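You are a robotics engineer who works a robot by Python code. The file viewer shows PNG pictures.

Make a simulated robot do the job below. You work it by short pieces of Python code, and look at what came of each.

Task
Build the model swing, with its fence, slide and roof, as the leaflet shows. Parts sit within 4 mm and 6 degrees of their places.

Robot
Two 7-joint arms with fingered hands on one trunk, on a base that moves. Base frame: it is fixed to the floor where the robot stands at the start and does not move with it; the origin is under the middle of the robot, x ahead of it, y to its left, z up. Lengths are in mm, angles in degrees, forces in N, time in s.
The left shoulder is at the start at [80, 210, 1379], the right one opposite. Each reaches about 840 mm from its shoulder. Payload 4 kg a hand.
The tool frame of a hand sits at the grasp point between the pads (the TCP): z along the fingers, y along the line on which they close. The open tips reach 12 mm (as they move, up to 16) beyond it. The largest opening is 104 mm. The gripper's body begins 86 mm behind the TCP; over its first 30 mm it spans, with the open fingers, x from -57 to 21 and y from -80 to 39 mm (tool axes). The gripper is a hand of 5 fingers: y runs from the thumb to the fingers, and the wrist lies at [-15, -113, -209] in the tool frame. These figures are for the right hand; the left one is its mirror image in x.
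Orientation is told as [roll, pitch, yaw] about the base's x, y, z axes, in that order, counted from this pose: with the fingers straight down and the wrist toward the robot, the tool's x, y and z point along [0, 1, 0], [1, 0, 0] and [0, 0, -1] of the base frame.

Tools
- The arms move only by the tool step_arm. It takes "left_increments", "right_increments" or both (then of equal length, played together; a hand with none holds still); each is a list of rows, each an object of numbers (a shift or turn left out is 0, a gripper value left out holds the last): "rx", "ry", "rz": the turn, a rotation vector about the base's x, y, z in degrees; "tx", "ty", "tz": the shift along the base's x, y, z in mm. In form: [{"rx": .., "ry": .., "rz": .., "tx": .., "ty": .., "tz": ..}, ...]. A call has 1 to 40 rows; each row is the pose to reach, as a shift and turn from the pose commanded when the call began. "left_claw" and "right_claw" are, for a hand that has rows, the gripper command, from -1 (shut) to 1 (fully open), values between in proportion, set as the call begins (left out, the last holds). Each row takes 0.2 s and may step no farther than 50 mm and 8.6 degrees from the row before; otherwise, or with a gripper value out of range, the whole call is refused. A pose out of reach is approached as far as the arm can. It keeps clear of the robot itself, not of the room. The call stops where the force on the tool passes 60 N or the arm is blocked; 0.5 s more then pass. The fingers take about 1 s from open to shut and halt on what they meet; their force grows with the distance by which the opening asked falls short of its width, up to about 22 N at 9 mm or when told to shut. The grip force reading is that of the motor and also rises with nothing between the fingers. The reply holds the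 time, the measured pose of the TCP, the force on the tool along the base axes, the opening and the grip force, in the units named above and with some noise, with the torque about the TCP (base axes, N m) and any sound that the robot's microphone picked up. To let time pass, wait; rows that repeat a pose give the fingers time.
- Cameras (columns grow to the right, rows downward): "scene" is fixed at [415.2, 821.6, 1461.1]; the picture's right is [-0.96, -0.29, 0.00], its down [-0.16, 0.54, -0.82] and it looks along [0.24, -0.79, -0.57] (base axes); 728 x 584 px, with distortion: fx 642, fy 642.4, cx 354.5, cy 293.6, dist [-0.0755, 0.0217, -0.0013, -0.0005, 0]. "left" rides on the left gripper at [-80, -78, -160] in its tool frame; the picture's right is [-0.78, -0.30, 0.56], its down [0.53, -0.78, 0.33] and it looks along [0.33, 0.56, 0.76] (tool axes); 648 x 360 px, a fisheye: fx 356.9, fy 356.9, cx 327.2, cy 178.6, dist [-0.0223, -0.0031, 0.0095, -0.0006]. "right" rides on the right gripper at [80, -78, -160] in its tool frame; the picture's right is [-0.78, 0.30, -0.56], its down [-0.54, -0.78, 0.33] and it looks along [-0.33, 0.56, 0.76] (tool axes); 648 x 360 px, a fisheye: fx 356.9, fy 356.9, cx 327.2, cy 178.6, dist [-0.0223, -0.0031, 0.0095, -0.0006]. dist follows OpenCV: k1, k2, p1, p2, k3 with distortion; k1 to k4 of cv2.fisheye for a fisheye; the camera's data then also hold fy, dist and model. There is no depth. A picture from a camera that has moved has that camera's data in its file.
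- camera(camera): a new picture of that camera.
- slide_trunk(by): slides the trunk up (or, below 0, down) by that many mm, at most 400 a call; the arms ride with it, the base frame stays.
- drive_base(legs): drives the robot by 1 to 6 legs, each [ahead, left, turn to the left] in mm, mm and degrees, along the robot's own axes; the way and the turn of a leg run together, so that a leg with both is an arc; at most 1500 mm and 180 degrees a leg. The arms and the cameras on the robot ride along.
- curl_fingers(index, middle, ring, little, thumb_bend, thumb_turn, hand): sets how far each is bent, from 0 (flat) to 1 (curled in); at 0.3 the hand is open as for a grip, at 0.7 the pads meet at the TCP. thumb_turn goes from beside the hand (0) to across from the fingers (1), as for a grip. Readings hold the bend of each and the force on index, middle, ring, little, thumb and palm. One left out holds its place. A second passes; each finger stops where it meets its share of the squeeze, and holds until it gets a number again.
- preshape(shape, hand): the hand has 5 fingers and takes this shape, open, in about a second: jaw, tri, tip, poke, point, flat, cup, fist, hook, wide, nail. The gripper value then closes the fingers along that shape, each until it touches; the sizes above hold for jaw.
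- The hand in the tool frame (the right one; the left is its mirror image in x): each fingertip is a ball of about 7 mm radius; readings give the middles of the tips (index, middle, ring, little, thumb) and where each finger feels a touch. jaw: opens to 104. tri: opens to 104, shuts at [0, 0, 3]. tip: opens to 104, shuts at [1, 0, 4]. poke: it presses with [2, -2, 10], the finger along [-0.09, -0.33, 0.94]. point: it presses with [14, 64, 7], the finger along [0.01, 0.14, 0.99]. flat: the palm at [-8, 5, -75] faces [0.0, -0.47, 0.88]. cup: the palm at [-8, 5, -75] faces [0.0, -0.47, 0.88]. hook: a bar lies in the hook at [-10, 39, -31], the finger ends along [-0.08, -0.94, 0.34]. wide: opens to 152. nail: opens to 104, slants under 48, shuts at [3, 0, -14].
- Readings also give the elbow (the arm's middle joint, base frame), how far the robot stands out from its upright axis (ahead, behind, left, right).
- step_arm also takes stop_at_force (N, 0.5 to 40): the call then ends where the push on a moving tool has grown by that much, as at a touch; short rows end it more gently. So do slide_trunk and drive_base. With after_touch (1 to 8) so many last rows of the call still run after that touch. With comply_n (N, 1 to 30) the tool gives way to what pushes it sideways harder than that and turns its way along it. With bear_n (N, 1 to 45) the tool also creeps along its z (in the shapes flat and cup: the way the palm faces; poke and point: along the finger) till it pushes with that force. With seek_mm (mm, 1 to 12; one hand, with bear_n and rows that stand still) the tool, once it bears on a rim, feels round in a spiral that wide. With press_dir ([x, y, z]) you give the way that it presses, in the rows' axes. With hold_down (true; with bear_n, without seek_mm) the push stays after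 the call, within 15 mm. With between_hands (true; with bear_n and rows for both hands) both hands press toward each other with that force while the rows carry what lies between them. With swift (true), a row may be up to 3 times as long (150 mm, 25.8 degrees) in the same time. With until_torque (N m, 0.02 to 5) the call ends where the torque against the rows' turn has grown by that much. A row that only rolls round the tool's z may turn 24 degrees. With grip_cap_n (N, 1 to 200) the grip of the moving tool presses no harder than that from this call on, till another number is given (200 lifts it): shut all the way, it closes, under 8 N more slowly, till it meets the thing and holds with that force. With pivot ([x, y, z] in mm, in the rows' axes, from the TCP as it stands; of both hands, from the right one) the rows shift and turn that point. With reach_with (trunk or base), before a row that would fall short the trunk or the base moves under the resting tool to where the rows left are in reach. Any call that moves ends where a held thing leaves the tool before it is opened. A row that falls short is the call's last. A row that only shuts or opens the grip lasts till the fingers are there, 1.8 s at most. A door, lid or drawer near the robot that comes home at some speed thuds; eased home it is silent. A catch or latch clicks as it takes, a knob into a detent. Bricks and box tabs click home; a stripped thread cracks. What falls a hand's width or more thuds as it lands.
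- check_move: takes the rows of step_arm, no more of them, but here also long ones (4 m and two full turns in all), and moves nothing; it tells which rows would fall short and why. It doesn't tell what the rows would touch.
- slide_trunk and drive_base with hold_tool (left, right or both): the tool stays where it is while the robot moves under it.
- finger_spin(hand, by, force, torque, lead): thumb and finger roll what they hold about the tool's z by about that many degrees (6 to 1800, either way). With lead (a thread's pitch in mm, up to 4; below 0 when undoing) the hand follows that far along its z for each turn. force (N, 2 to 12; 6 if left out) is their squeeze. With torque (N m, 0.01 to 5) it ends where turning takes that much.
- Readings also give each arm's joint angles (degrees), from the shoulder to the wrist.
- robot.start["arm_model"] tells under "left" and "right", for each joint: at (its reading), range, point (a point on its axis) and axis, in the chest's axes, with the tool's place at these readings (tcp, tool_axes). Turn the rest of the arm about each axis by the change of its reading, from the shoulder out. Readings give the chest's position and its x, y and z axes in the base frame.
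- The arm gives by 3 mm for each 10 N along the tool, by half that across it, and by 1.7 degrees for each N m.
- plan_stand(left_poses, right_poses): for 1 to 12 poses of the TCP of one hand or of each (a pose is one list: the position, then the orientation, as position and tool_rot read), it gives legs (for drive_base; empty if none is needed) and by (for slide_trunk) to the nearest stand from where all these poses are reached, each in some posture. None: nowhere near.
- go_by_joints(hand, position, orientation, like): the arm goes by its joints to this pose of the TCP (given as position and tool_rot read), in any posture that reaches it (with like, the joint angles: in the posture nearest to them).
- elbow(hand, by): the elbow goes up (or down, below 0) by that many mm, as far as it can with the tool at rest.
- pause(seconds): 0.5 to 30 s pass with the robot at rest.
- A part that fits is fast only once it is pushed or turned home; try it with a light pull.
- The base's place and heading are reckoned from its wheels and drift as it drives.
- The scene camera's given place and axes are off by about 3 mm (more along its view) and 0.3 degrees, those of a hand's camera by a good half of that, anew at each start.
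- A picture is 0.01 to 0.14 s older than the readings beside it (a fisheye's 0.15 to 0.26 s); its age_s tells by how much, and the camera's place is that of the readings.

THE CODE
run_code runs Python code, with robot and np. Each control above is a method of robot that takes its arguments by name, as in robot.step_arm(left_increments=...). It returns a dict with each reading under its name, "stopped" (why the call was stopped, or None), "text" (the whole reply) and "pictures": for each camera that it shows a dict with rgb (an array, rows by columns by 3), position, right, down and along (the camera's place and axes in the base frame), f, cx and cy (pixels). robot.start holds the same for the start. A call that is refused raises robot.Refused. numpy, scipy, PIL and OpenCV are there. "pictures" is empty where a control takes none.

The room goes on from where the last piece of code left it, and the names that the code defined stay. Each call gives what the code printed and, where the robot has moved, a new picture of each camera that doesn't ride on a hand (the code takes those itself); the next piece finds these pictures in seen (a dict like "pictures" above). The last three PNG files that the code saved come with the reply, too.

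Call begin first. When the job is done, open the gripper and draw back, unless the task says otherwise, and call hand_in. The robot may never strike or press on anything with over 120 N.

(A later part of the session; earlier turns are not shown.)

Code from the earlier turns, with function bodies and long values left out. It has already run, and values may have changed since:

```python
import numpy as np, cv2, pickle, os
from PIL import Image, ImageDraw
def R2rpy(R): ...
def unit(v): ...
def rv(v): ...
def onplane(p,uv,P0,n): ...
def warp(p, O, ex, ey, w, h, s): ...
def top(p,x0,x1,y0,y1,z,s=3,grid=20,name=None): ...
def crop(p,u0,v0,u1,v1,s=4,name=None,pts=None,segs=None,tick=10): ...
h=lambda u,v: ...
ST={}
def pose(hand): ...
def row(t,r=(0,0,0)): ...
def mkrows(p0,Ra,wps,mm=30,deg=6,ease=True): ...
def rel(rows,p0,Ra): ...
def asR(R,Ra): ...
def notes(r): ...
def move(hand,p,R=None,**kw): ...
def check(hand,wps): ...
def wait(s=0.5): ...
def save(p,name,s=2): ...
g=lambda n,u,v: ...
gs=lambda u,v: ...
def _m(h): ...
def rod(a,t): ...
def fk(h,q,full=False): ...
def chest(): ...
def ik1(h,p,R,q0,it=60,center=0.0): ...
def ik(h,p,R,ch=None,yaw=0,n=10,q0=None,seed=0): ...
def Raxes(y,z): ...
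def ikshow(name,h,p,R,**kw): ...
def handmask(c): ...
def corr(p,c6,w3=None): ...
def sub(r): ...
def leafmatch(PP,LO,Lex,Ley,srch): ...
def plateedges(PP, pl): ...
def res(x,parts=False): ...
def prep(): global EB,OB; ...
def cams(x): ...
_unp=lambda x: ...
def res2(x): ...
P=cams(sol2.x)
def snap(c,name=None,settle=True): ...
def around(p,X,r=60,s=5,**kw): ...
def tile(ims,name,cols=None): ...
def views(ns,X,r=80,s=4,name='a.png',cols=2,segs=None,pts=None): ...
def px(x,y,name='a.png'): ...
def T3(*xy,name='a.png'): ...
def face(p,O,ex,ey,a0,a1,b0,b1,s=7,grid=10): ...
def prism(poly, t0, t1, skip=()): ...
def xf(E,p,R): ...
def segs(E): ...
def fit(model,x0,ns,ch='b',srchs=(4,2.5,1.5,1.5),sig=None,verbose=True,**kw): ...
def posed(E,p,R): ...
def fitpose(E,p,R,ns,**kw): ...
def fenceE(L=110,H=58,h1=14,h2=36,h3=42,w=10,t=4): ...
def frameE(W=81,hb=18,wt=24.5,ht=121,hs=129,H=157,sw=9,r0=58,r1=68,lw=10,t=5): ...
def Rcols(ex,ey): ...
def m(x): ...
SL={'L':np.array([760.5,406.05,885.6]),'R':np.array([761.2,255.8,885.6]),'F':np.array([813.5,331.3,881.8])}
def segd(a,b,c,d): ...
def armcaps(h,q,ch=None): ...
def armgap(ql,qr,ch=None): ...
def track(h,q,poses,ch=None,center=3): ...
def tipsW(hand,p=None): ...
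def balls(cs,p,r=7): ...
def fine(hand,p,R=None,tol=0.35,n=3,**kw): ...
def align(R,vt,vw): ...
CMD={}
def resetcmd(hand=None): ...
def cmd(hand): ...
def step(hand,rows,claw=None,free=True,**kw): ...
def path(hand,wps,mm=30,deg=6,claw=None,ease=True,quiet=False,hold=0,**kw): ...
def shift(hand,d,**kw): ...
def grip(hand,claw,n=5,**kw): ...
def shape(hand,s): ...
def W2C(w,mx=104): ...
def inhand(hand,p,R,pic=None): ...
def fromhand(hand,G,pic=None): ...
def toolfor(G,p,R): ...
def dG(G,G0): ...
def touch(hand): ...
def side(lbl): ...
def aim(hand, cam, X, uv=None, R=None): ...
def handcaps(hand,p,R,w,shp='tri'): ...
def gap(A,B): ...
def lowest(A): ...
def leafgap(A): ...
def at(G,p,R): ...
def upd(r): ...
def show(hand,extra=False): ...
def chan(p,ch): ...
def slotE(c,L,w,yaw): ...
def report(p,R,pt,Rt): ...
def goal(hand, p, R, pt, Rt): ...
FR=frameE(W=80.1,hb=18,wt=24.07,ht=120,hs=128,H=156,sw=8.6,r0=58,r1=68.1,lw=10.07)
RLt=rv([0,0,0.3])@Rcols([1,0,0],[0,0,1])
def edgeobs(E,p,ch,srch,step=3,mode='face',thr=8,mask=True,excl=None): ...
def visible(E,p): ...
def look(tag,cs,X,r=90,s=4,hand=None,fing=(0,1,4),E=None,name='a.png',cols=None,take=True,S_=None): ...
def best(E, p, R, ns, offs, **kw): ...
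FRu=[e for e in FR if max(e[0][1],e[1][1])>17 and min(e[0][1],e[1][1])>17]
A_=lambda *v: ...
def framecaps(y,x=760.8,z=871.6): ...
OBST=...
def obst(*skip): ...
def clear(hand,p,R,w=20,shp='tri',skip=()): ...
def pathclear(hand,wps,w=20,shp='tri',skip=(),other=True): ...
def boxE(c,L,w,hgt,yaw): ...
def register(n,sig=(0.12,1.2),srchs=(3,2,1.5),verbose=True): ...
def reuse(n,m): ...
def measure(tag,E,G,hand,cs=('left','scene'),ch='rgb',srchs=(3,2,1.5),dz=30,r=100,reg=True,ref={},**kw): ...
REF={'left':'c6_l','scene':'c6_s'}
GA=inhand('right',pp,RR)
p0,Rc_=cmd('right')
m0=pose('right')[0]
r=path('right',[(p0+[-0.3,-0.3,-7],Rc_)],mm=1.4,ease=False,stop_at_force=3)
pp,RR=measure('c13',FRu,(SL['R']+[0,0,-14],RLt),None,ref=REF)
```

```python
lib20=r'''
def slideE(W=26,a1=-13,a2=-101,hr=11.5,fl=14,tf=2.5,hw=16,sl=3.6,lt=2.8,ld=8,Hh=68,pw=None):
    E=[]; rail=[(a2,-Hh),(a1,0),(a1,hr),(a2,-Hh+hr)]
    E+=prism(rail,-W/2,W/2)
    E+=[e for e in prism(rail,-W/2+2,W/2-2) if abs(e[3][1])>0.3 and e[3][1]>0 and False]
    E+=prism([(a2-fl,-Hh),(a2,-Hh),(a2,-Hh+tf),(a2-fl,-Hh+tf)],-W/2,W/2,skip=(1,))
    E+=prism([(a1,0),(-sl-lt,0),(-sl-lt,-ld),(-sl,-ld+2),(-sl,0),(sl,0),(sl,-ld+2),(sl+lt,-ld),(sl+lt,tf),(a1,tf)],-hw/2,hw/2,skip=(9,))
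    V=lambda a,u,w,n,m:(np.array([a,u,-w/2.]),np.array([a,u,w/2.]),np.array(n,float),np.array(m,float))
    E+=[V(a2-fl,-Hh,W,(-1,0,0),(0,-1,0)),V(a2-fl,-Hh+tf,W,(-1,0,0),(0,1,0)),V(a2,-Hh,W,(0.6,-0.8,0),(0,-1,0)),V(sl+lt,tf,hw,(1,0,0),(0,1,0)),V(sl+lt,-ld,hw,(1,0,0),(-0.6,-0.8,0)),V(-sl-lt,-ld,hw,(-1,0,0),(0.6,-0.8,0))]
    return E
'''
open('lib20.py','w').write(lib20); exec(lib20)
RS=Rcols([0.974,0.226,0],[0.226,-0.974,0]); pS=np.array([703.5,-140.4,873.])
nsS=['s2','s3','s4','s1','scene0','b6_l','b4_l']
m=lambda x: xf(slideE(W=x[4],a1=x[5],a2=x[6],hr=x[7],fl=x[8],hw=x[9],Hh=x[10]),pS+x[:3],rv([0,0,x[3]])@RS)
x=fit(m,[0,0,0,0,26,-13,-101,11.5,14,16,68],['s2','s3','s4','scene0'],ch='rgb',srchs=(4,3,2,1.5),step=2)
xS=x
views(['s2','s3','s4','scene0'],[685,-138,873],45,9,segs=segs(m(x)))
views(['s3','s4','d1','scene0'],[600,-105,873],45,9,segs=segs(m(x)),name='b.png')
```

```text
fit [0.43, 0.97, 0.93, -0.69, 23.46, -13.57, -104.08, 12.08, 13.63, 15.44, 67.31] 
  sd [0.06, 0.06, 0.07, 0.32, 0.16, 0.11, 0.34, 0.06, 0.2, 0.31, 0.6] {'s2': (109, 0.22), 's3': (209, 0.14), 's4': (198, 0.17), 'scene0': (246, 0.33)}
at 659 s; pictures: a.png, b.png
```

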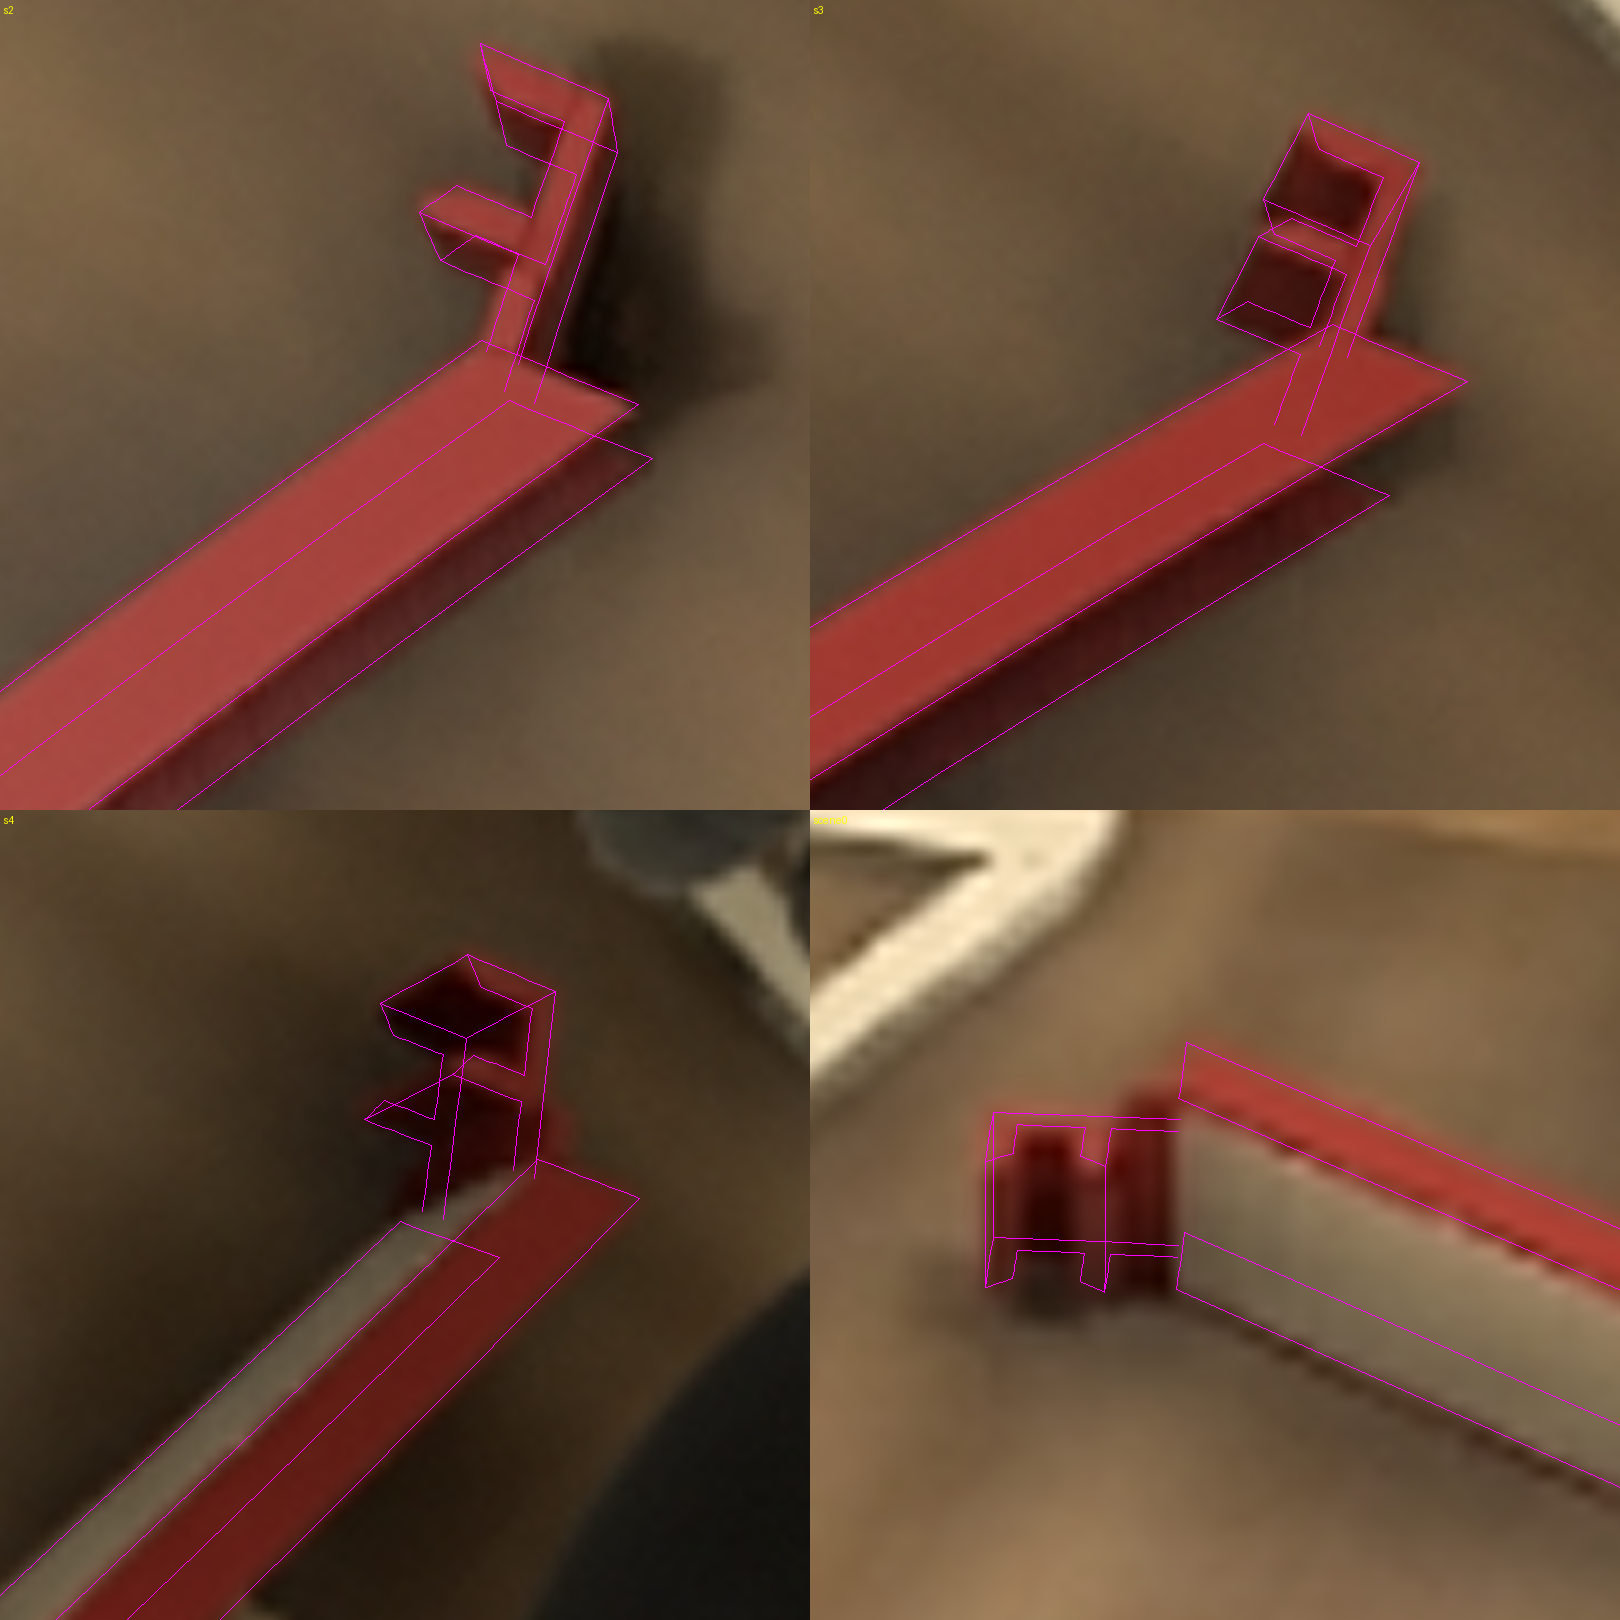

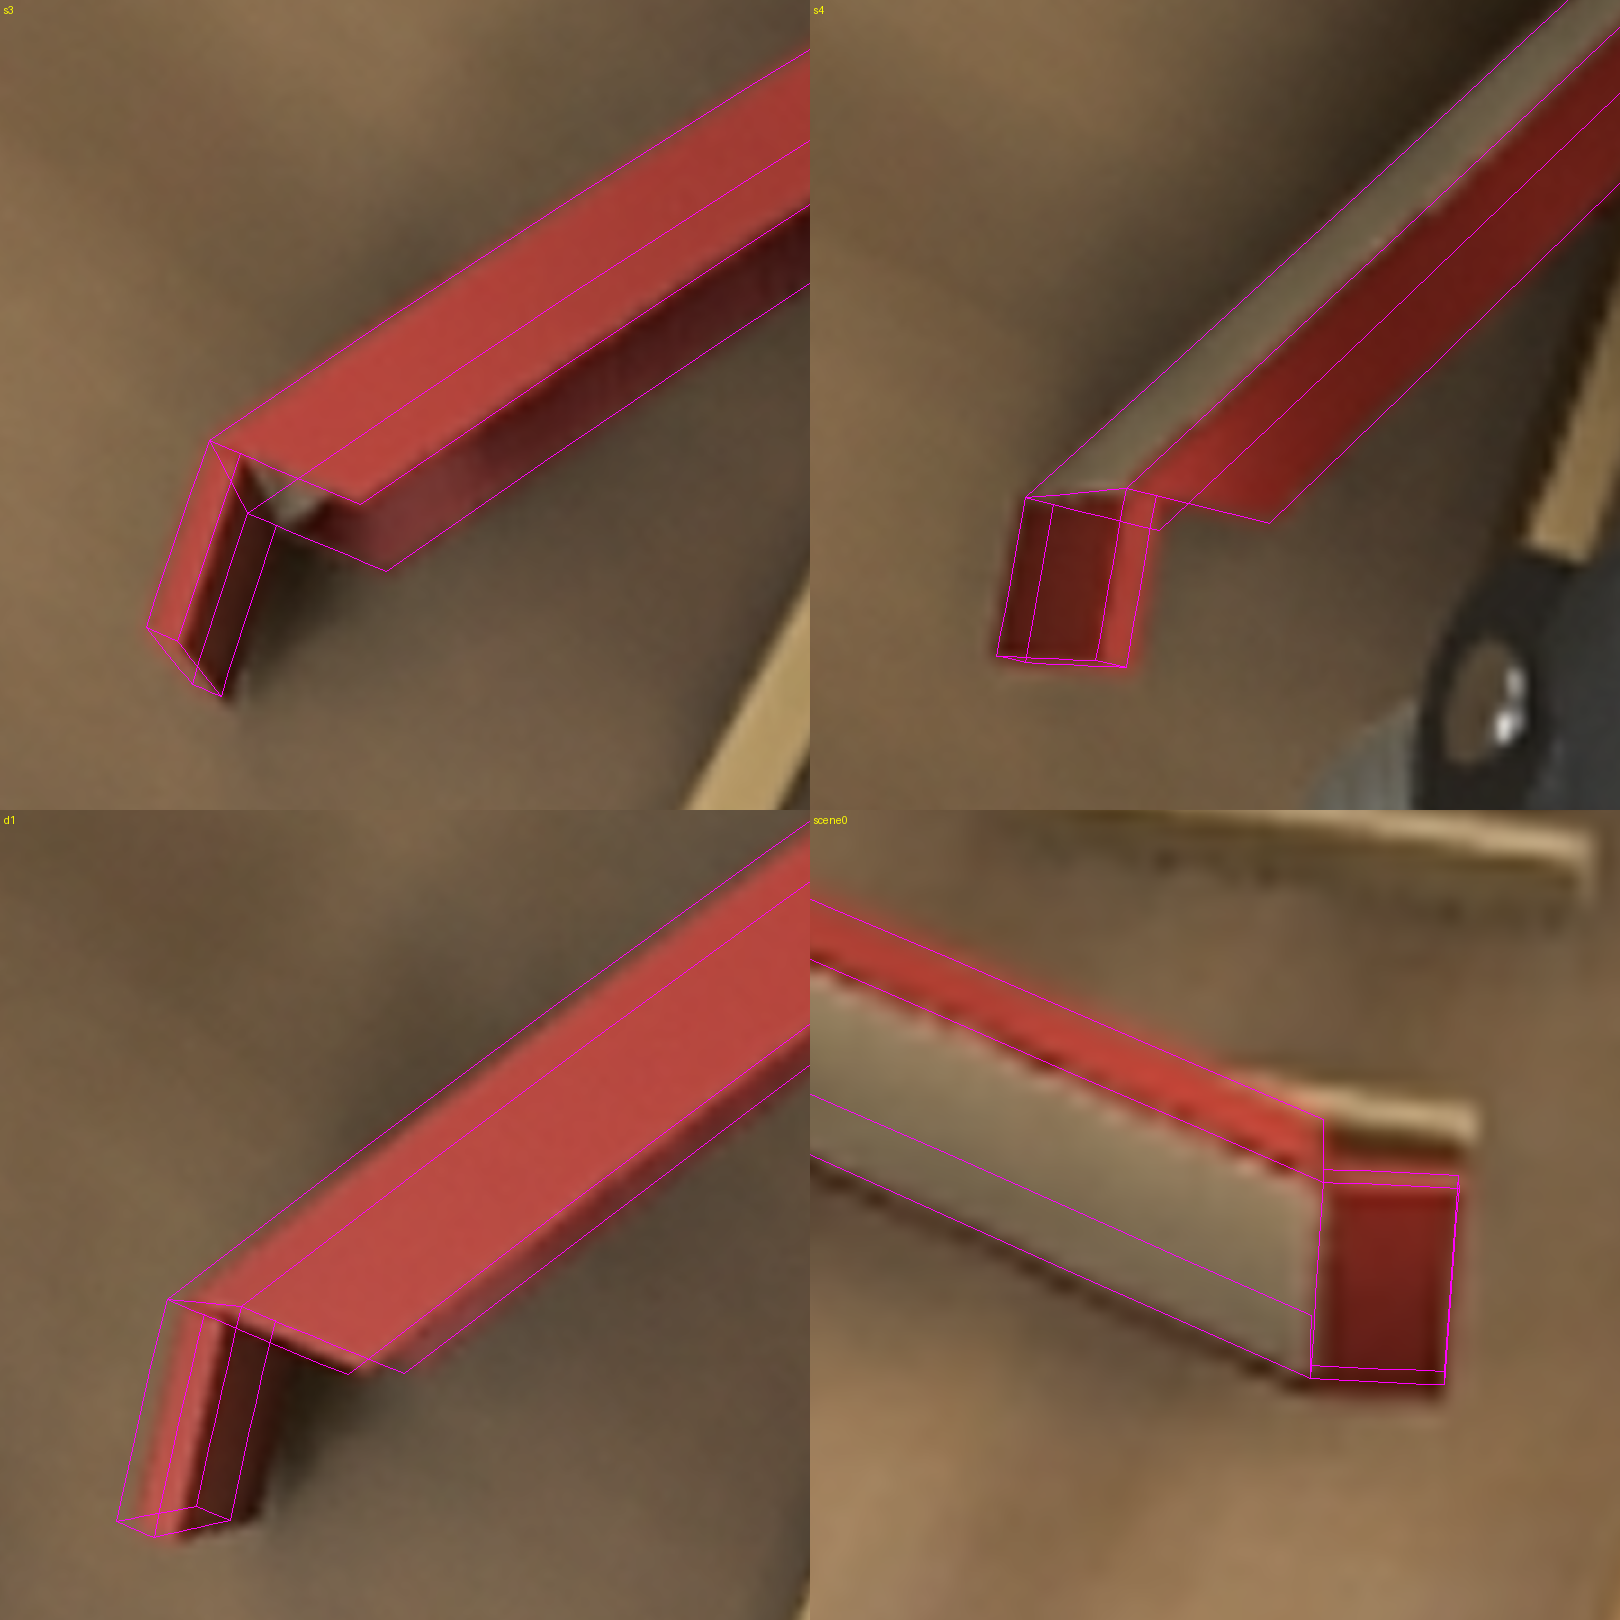

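```python
SE=slideE(W=26,a1=-13.5,a2=-104,hr=12,fl=14,hw=16,Hh=68)
pS1,RS1=pS+xS[:3]*[1,1,0],rv([0,0,xS[3]])@RS
pS1,RS1=fitpose(SE,pS1,RS1,['s2','s3','s4','scene0'],ch='rgb',srchs=(2,1.5),step=2,sig=[2,2,0.1,0.1,0.1,2]); print(pS1,RS1.T*100)
sv=unit([90.5,68,0]); nv=np.array([-sv[1],sv[0],0]); wv=np.array([0,0,1.]); M=np.array([-58.75,-34,0])
GS1=(M+32*sv+4.8*nv+wv*(-11-3.6),Raxes(nv,wv))
GS2=(M-13*sv+(4.8+3.6)*nv,Raxes(wv,-nv))
print('hands',gap(handcaps('left',*GS1,9),handcaps('right',*GS2,42)),gap(handcaps('left',*GS1,28),handcaps('right',*GS2,22)))
pl_,Rl_=at(GS1,pS1,RS1); print(pl_,R2rpy(Rl_))
RSt=rv([0,0,0.3])@Rcols([0,1,0],[0,0,1]); pSt=np.array([761.0,255.8,871.6+68.1])
pr,Rr_=at(GS2,pSt,RSt); print('place',pr,R2rpy(Rr_),clear('right',pr,Rr_,40))
move('right',[640,-320,1020],[0,0,10],quiet=True)
RH=rv([0,0,-10])@rv([0,-8,0])@Rcols([0,0,1],[0,-1,0])@np.array([sv,nv,wv]); pH=np.array([690,50,1045.])-RH@M
hl,hr=at(GS1,pH,RH),at(GS2,pH,RH); print(hl[0],R2rpy(hl[1]),hr[0],R2rpy(hr[1]),clear('left',*hl),clear('right',*hr))
wL=[([600,330,1010],[0,-20,-10]),([640,60,1000],[0,-5,-70]),(pl_+[0,0,60],Rl_),(pl_+[0,0,20],Rl_)]
pathclear('left',wL,30); check('left',wL+[(pl_,Rl_),(pl_+[0,0,80],Rl_),hl])
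check('right',[(hr[0]-hr[1][:,2]*100,hr[1]),hr,(pr+[0,-40,60],Rr_),(pr,Rr_)])
```

```text
fit [0.22, -0.24, -0.26, -0.5, 0.08, 0.3] 
  sd [0.04, 0.04, 0.11, 0.1, 0.08, 0.02] {'s2': (124, 0.23), 's3': (213, 0.14), 's4': (202, 0.15), 'scene0': (245, 0.37)}
[ 704.1 -139.7  872.7] [[  97.6   21.9   -0.3]
 [  21.9  -97.6    0.8]
 [  -0.1   -0.9 -100. ]]
hands (np.float64(18.4), 'ix1', 'th1') (np.float64(16.8), 'ix2', 'th2')
[ 666.6 -136.8  887.4] [   0.1   -0.5 -114.3]
place [761.4 181.6 904.6] [36.9  0.   0.3] ((np.float64(52.5), 'ix0', 'leg255'), (np.float64(888.8), 'md0'))
[ 670.5   48.6 1074.7] [  98.    0. -100.] [ 690.3   41.4 1032.1] [ 90.  -8. -10.] ((np.float64(99.7), 'cam', 'roof'), (np.float64(951.1), 'cam')) ((np.float64(136.1), 'lt1', 'roof'), (np.float64(957.5), 'wrist'))
least gap (np.float64(73.1), 'th0', 'seats', [642.0, 355.0, 972.0]) lowest (np.float64(896.2), 'th0')
left hand would fall short: row 3, 4, 5, 6 (row 3: joint 4 at its end (1 is at the shoulder); short by 3.0 mm and 1.0 degrees; another posture of the arm reaches the last pose; with reach_with the robot looks for a place from which the rows are in reach)
left fingertips at the last pose, as now bent (base frame): [[672.0, 31.0, 1066.0], [670.0, 32.0, 1084.0], [613.0, 66.0, 1092.0], [606.0, 68.0, 1102.0], [676.0, 66.0, 1075.0]]
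every row is in reach
right fingertips at the last pose, as now bent (base frame): [[789.0, 191.0, 906.0], [789.0, 177.0, 895.0], [752.0, 128.0, 933.0], [751.0, 116.0, 931.0], [729.0, 184.0, 901.0]]
at 662 s; pictures: scene
```

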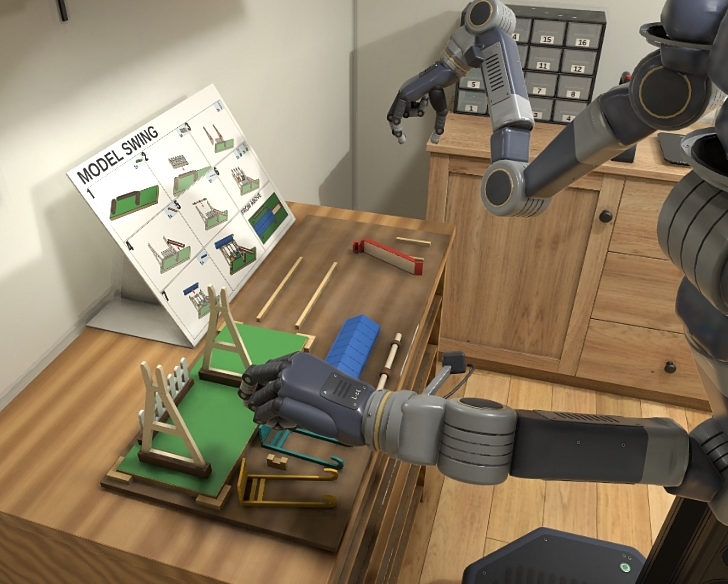

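```python
GS1=(M+24*sv+4.8*nv+wv*(-11-3.6),Raxes(nv,wv)); GS2=(M-18*sv+(4.8+3.6)*nv,Raxes(wv,-nv))
print('hands',gap(handcaps('left',*GS1,9),handcaps('right',*GS2,42)),gap(handcaps('left',*GS1,28),handcaps('right',*GS2,22)))
pl_,Rl_=at(GS1,pS1,RS1)
path('left',[([610,330,1000],[0,-20,-10]),([640,60,990],[0,-5,-70])],claw=W2C(28),quiet=True)
move('right',[660,-330,970],[0,-5,10],quiet=True)
r=upd(robot.slide_trunk(by=-60,hold_tool='both')); notes(r); resetcmd(); show('left',True); show('right',True)
pH=np.array([690,50,1025.])-RH@M; hl,hr=at(GS1,pH,RH),at(GS2,pH,RH)
check('left',[(pl_+[0,0,60],Rl_),(pl_+[0,0,20],Rl_),(pl_,Rl_),(pl_+[0,0,80],Rl_),hl])
```

```text
hands (np.float64(15.4), 'ix1', 'th1') (np.float64(14.2), 'ix2', 'th2')
left pos [639.7, 59.4, 989.5] rot [0.0, -5.0, -70.0] F [0.7, -0.7, -0.1] w 28.3 gf 0.0 ff [0.0, 0.0, 0.1, 0.1, 0.0, 0.0] 
   q [-5.5, 49.5, -22.6, 93.1, 45.4, -98.8, -20.2] elbow [467.9, 316.4, 961.7] chest [174.1, 116.9, 1165.8]
right pos [662.0, -329.2, 971.2] rot [0.1, -5.4, 9.7] F [0.4, 0.3, -0.1] w 44.1 gf 0.1 ff [0.0, 0.0, 0.0, 0.0, 0.0, 0.1] 
   q [27.1, 48.3, 25.3, 90.9, 17.6, -111.0, -48.0] elbow [441.5, -176.0, 951.1] chest [174.1, 116.9, 1165.8]
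every row is in reach
left fingertips at the last pose, as now bent (base frame): [[674.0, 27.0, 1038.0], [671.0, 27.0, 1056.0], [615.0, 66.0, 1063.0], [608.0, 68.0, 1073.0], [679.0, 70.0, 1047.0]]
at 670 s; pictures: scene
```

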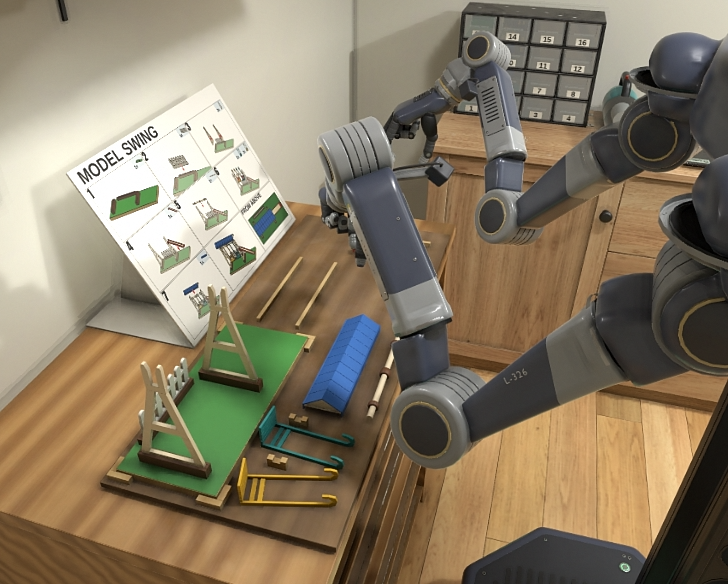

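```python
path('left',[(pl_+[0,0,60],Rl_),(pl_+[0,0,22],Rl_)],quiet=True); show('left',True)
look('d4',['left','right'],pS1+RS1@M,110,3.4,hand='left',E=xf(SE,pS1,RS1))
for ns in (['d4_l'],['d4_r']):
    pp,RR=fitpose(SE,pS1,RS1,ns,ch='rgb',srchs=(4,3,2,1.5),step=2,sig=[3,3,0.3,0.1,0.1,1]); print(at(GS1,pp,RR)[0]-pl_)
```

```text
left pos [659.6, -134.1, 909.0] rot [0.0, -0.1, -114.4] F [0.4, 0.2, -0.1] w 28.3 gf 0.0 ff [0.0, 0.0, 0.0, 0.0, 0.1, 0.1] 
   q [-36.0, 81.0, -24.5, 10.2, 60.3, -80.6, -77.5] elbow [492.1, 164.4, 1098.4] chest [174.4, 116.9, 1165.4]
fit [-0.46, -0.58, -7.49, 0.49, 0.02, -0.11] 
  sd [0.17, 0.31, 0.85, 0.19, 0.1, 0.07] {'d4_l': (192, 0.1)}
[-0.4 -0.6 -7.4]
fit [0.79, -0.77, -1.56, 0.02, -0.02, 0.01] 
  sd [0.65, 0.52, 1.01, 0.11, 0.1, 0.16] {'d4_r': (89, 0.15)}
[ 0.8 -0.8 -1.6]
at 675 s; pictures: scene, a.png
```

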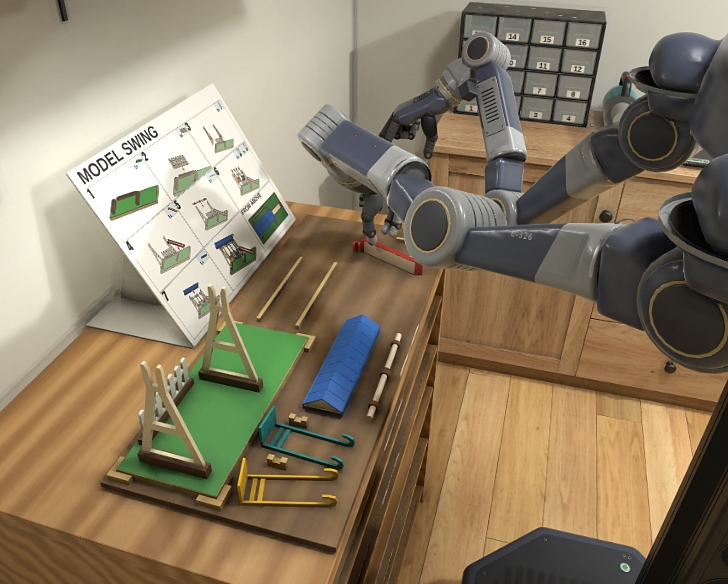

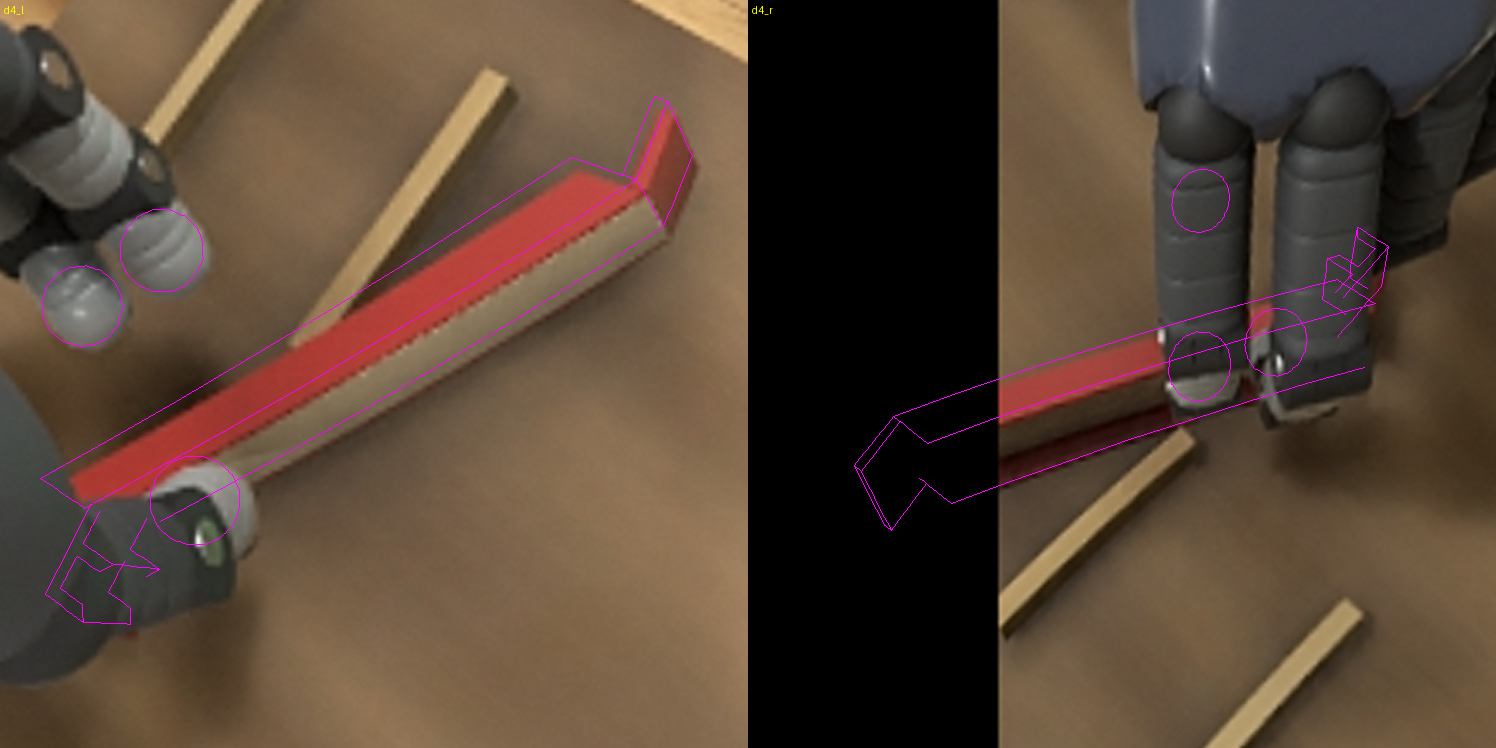

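```python
snap('scene','d4_s',False)
bat=lambda x: xf(prism([(-x[4]/2,-3),(x[4]/2,-3),(x[4]/2,3),(-x[4]/2,3)],-8,0)[::2],x[:3],rv([0,0,x[3]]))
b1=fit(bat,[614,-139.5,868,0.3,64],['s2','s3','s4','scene0'],ch='rgb',step=2,sig=[5,5,0.1,1,5]); b2=fit(bat,[614,-200.5,868,0.3,64],['s2','s3','scene0'],ch='rgb',step=2,sig=[5,5,0.1,1,5])
BAT=bat(b1)+bat(b2)
for n in ['d1','d2','d4_l','d4_r','s3']:
    print(n); x=fit(lambda x:xf(BAT,x,np.eye(3)),np.zeros(3),[n],ch='rgb',step=2,srchs=(6,4,2,1.5),sig=[5,5,5])
tile([crop(P[n],345,228,440,285,9) for n in ['scene0','d4_s']],'b.png',2)
look('d4',['left','right'],[620,-150,868],130,3,hand='left',E=BAT,take=False)
```

```text
fit [612.37, -140.08, 867.96, 0.46, 64.16] 
  sd [0.18, 0.03, 0.07, 0.09, 0.35] {'s2': (40, 0.12), 's3': (35, 0.04), 's4': (28, 0.13), 'scene0': (57, 0.15)}
fit [612.31, -199.95, 868.04, 0.39, 64.82] 
  sd [0.25, 0.04, 0.09, 0.09, 0.51] {'s2': (1, 0.01), 's3': (66, 0.06), 'scene0': (68, 0.12)}
d1
fit [0.6, -0.63, 0.1] 
  sd [0.11, 0.04, 0.19] {'d1': (71, 0.07)}
d2
fit [-1.68, -0.3, 1.33] 
  sd [0.13, 0.04, 0.18] {'d2': (100, 0.08)}
d4_l
fit [1.38, 2.68, 0.26] 
  sd [0.17, 0.14, 0.2] {'d4_l': (114, 0.1)}
d4_r
fit [-0.46, -1.37, -0.47] 
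  sd [0.16, 0.09, 0.23] {'d4_r': (124, 0.1)}
s3
fit [-0.03, -0.01, -0.08] 
  sd [0.14, 0.03, 0.19] {'s3': (100, 0.06)}
at 675 s; pictures: b.png, a.png
```

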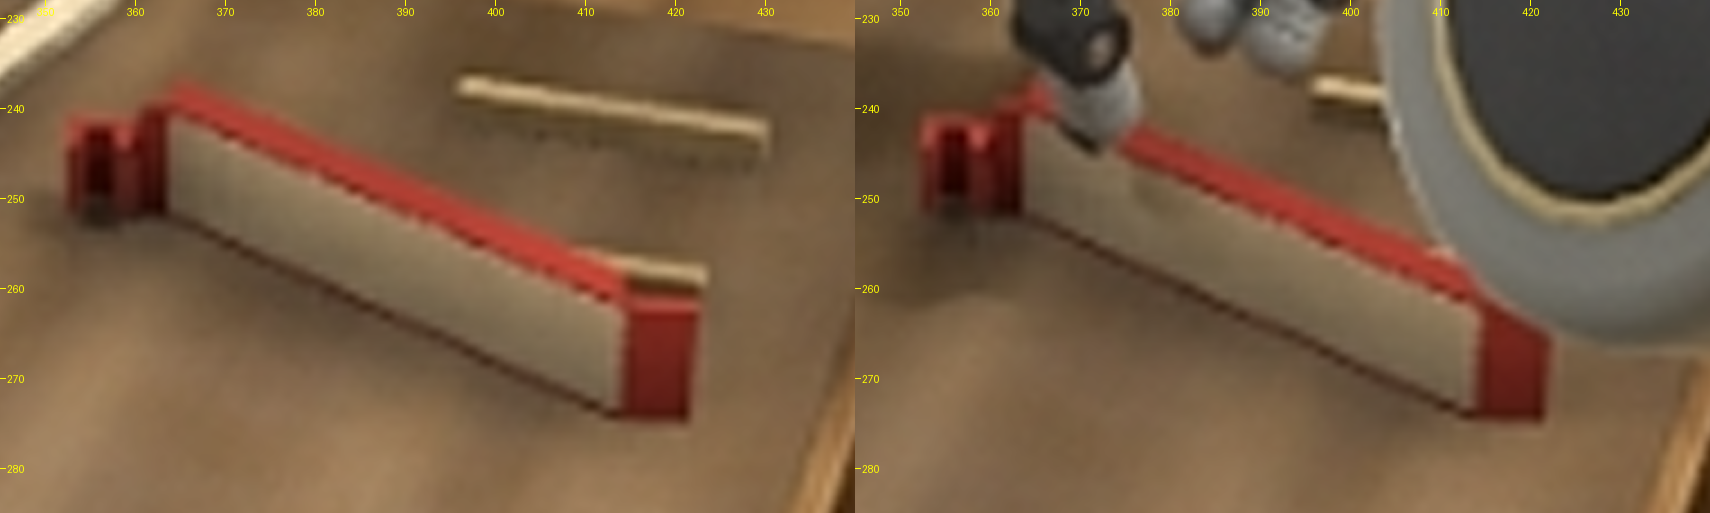

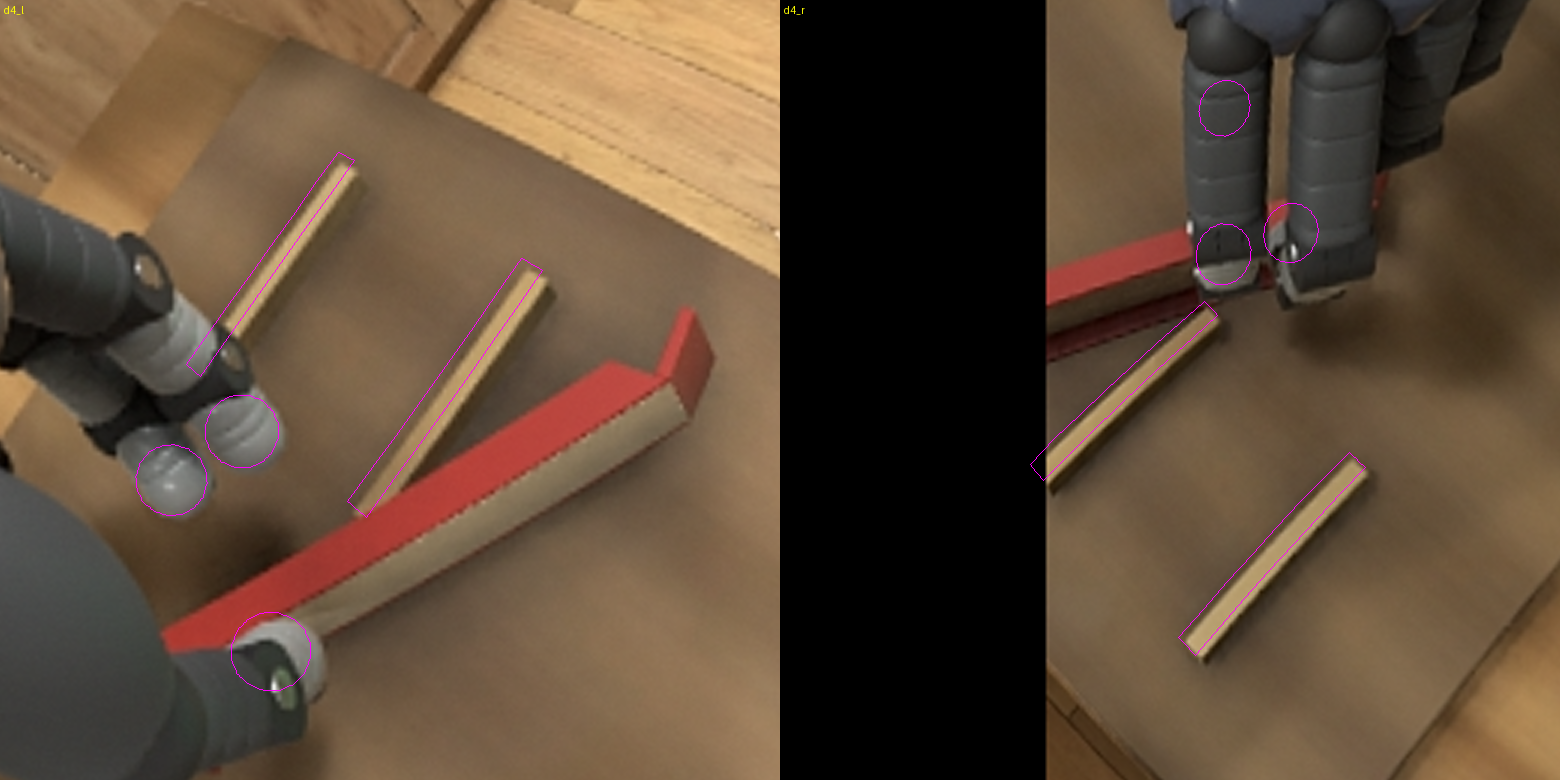

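```python
import inspect
print(pl_, R2rpy(Rl_), CMD)
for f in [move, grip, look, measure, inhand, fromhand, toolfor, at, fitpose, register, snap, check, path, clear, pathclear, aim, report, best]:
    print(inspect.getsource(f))
```

```text
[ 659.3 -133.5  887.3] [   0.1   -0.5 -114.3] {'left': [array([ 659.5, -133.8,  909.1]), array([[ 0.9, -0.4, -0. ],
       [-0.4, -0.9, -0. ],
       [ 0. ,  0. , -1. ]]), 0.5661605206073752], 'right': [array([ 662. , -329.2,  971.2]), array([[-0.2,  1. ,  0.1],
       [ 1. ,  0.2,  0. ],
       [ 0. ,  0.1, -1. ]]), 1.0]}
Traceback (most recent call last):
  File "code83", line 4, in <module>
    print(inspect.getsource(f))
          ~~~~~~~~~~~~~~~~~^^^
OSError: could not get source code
at 675 s; pictures: none, as the robot has not moved
```

```python
import glob
fs=sorted(glob.glob('lib*.py'),key=lambda s:int(''.join(c for c in s if c.isdigit()) or 0))
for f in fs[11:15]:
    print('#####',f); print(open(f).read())
ims=[Image.fromarray(P[n]['rgb']) for n in ('lf1','lf2','lf3','lf4')]
tile([i.resize((972,540),Image.BICUBIC) for i in ims],'a.png',2)
tile([Image.fromarray(P[n]['rgb']).resize((972,540),Image.BICUBIC) for n in ('s6','s7','s8','s9')],'b.png',2)
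save(seen['scene'] if 'scene' in seen else P['scene0'],'c.png',2)
```

```text
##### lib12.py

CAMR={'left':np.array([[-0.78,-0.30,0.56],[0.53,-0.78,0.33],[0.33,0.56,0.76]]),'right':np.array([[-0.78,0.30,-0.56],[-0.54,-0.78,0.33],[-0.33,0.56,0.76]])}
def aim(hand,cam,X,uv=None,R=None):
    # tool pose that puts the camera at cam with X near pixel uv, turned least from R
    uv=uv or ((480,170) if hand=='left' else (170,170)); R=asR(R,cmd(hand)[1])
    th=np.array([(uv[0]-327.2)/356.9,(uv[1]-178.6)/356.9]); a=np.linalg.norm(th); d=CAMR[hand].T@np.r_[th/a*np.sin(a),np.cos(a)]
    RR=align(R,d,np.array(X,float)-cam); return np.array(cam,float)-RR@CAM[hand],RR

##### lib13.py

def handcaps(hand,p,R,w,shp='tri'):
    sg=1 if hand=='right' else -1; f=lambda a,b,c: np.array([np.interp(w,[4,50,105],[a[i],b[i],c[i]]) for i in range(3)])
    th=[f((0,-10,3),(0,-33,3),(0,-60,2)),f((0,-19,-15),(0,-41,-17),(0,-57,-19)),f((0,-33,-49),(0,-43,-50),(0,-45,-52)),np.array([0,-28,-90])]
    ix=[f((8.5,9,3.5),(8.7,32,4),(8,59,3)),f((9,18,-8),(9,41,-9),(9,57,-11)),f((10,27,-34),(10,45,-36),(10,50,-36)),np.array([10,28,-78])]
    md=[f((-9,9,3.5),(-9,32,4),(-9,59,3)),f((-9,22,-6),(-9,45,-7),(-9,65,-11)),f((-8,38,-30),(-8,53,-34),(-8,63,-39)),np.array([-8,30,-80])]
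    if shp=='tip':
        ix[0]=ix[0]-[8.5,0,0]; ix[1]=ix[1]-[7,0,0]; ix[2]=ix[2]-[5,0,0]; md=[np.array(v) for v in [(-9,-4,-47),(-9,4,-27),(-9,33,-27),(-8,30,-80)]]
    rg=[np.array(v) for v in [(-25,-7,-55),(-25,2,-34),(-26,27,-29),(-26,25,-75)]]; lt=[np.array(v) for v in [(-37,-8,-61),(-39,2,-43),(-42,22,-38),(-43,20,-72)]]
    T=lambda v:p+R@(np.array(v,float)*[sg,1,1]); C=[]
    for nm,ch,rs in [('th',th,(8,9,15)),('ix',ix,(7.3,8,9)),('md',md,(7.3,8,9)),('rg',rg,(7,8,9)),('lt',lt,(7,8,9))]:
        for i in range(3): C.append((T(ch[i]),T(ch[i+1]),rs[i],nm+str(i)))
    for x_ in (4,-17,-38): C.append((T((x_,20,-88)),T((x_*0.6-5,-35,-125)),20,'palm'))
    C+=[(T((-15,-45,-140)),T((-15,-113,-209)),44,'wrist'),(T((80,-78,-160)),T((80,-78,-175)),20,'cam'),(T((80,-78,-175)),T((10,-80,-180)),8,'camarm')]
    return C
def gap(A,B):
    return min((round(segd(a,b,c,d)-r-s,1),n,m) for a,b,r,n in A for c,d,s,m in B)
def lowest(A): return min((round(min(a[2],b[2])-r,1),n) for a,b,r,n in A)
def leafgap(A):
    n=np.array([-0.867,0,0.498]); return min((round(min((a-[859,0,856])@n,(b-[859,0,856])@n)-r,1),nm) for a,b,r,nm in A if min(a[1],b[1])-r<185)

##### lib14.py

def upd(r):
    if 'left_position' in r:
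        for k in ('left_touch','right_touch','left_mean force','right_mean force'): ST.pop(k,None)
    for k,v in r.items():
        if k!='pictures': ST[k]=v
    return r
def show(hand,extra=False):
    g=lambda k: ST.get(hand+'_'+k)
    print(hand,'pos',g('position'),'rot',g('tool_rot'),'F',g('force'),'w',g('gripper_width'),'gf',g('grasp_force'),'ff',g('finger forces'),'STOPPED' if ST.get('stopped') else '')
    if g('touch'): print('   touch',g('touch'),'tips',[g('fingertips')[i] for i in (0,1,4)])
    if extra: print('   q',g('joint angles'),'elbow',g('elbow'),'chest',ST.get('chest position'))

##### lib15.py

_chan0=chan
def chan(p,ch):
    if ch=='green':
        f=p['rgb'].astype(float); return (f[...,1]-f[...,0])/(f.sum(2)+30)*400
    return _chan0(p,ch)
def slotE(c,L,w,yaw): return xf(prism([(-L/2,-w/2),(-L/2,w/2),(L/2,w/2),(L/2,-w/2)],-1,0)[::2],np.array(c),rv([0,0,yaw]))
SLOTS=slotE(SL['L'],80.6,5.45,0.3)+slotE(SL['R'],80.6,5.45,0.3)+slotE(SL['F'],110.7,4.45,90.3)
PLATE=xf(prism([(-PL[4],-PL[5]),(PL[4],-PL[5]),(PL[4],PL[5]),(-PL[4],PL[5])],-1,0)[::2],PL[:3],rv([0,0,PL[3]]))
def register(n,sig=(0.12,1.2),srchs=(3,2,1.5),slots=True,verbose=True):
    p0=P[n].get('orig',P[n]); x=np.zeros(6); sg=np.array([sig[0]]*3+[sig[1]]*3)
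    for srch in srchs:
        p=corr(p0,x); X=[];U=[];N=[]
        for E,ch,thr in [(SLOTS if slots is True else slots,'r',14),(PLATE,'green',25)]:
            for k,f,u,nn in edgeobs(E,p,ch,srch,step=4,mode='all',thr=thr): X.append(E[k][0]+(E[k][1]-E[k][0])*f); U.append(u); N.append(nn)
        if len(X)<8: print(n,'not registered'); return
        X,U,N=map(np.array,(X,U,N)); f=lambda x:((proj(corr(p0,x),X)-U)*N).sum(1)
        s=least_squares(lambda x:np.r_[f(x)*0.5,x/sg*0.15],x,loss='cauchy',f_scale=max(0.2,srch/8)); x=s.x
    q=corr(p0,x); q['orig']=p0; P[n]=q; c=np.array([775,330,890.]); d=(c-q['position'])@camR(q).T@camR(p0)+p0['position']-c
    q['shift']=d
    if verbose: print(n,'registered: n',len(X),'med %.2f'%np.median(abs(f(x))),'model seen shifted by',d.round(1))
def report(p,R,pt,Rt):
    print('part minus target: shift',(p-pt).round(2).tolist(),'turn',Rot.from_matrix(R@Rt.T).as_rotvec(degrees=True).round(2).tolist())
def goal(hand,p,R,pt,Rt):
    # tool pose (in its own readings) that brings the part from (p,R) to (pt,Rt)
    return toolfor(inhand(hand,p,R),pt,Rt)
at 675 s; pictures: a.png, b.png, c.png
```

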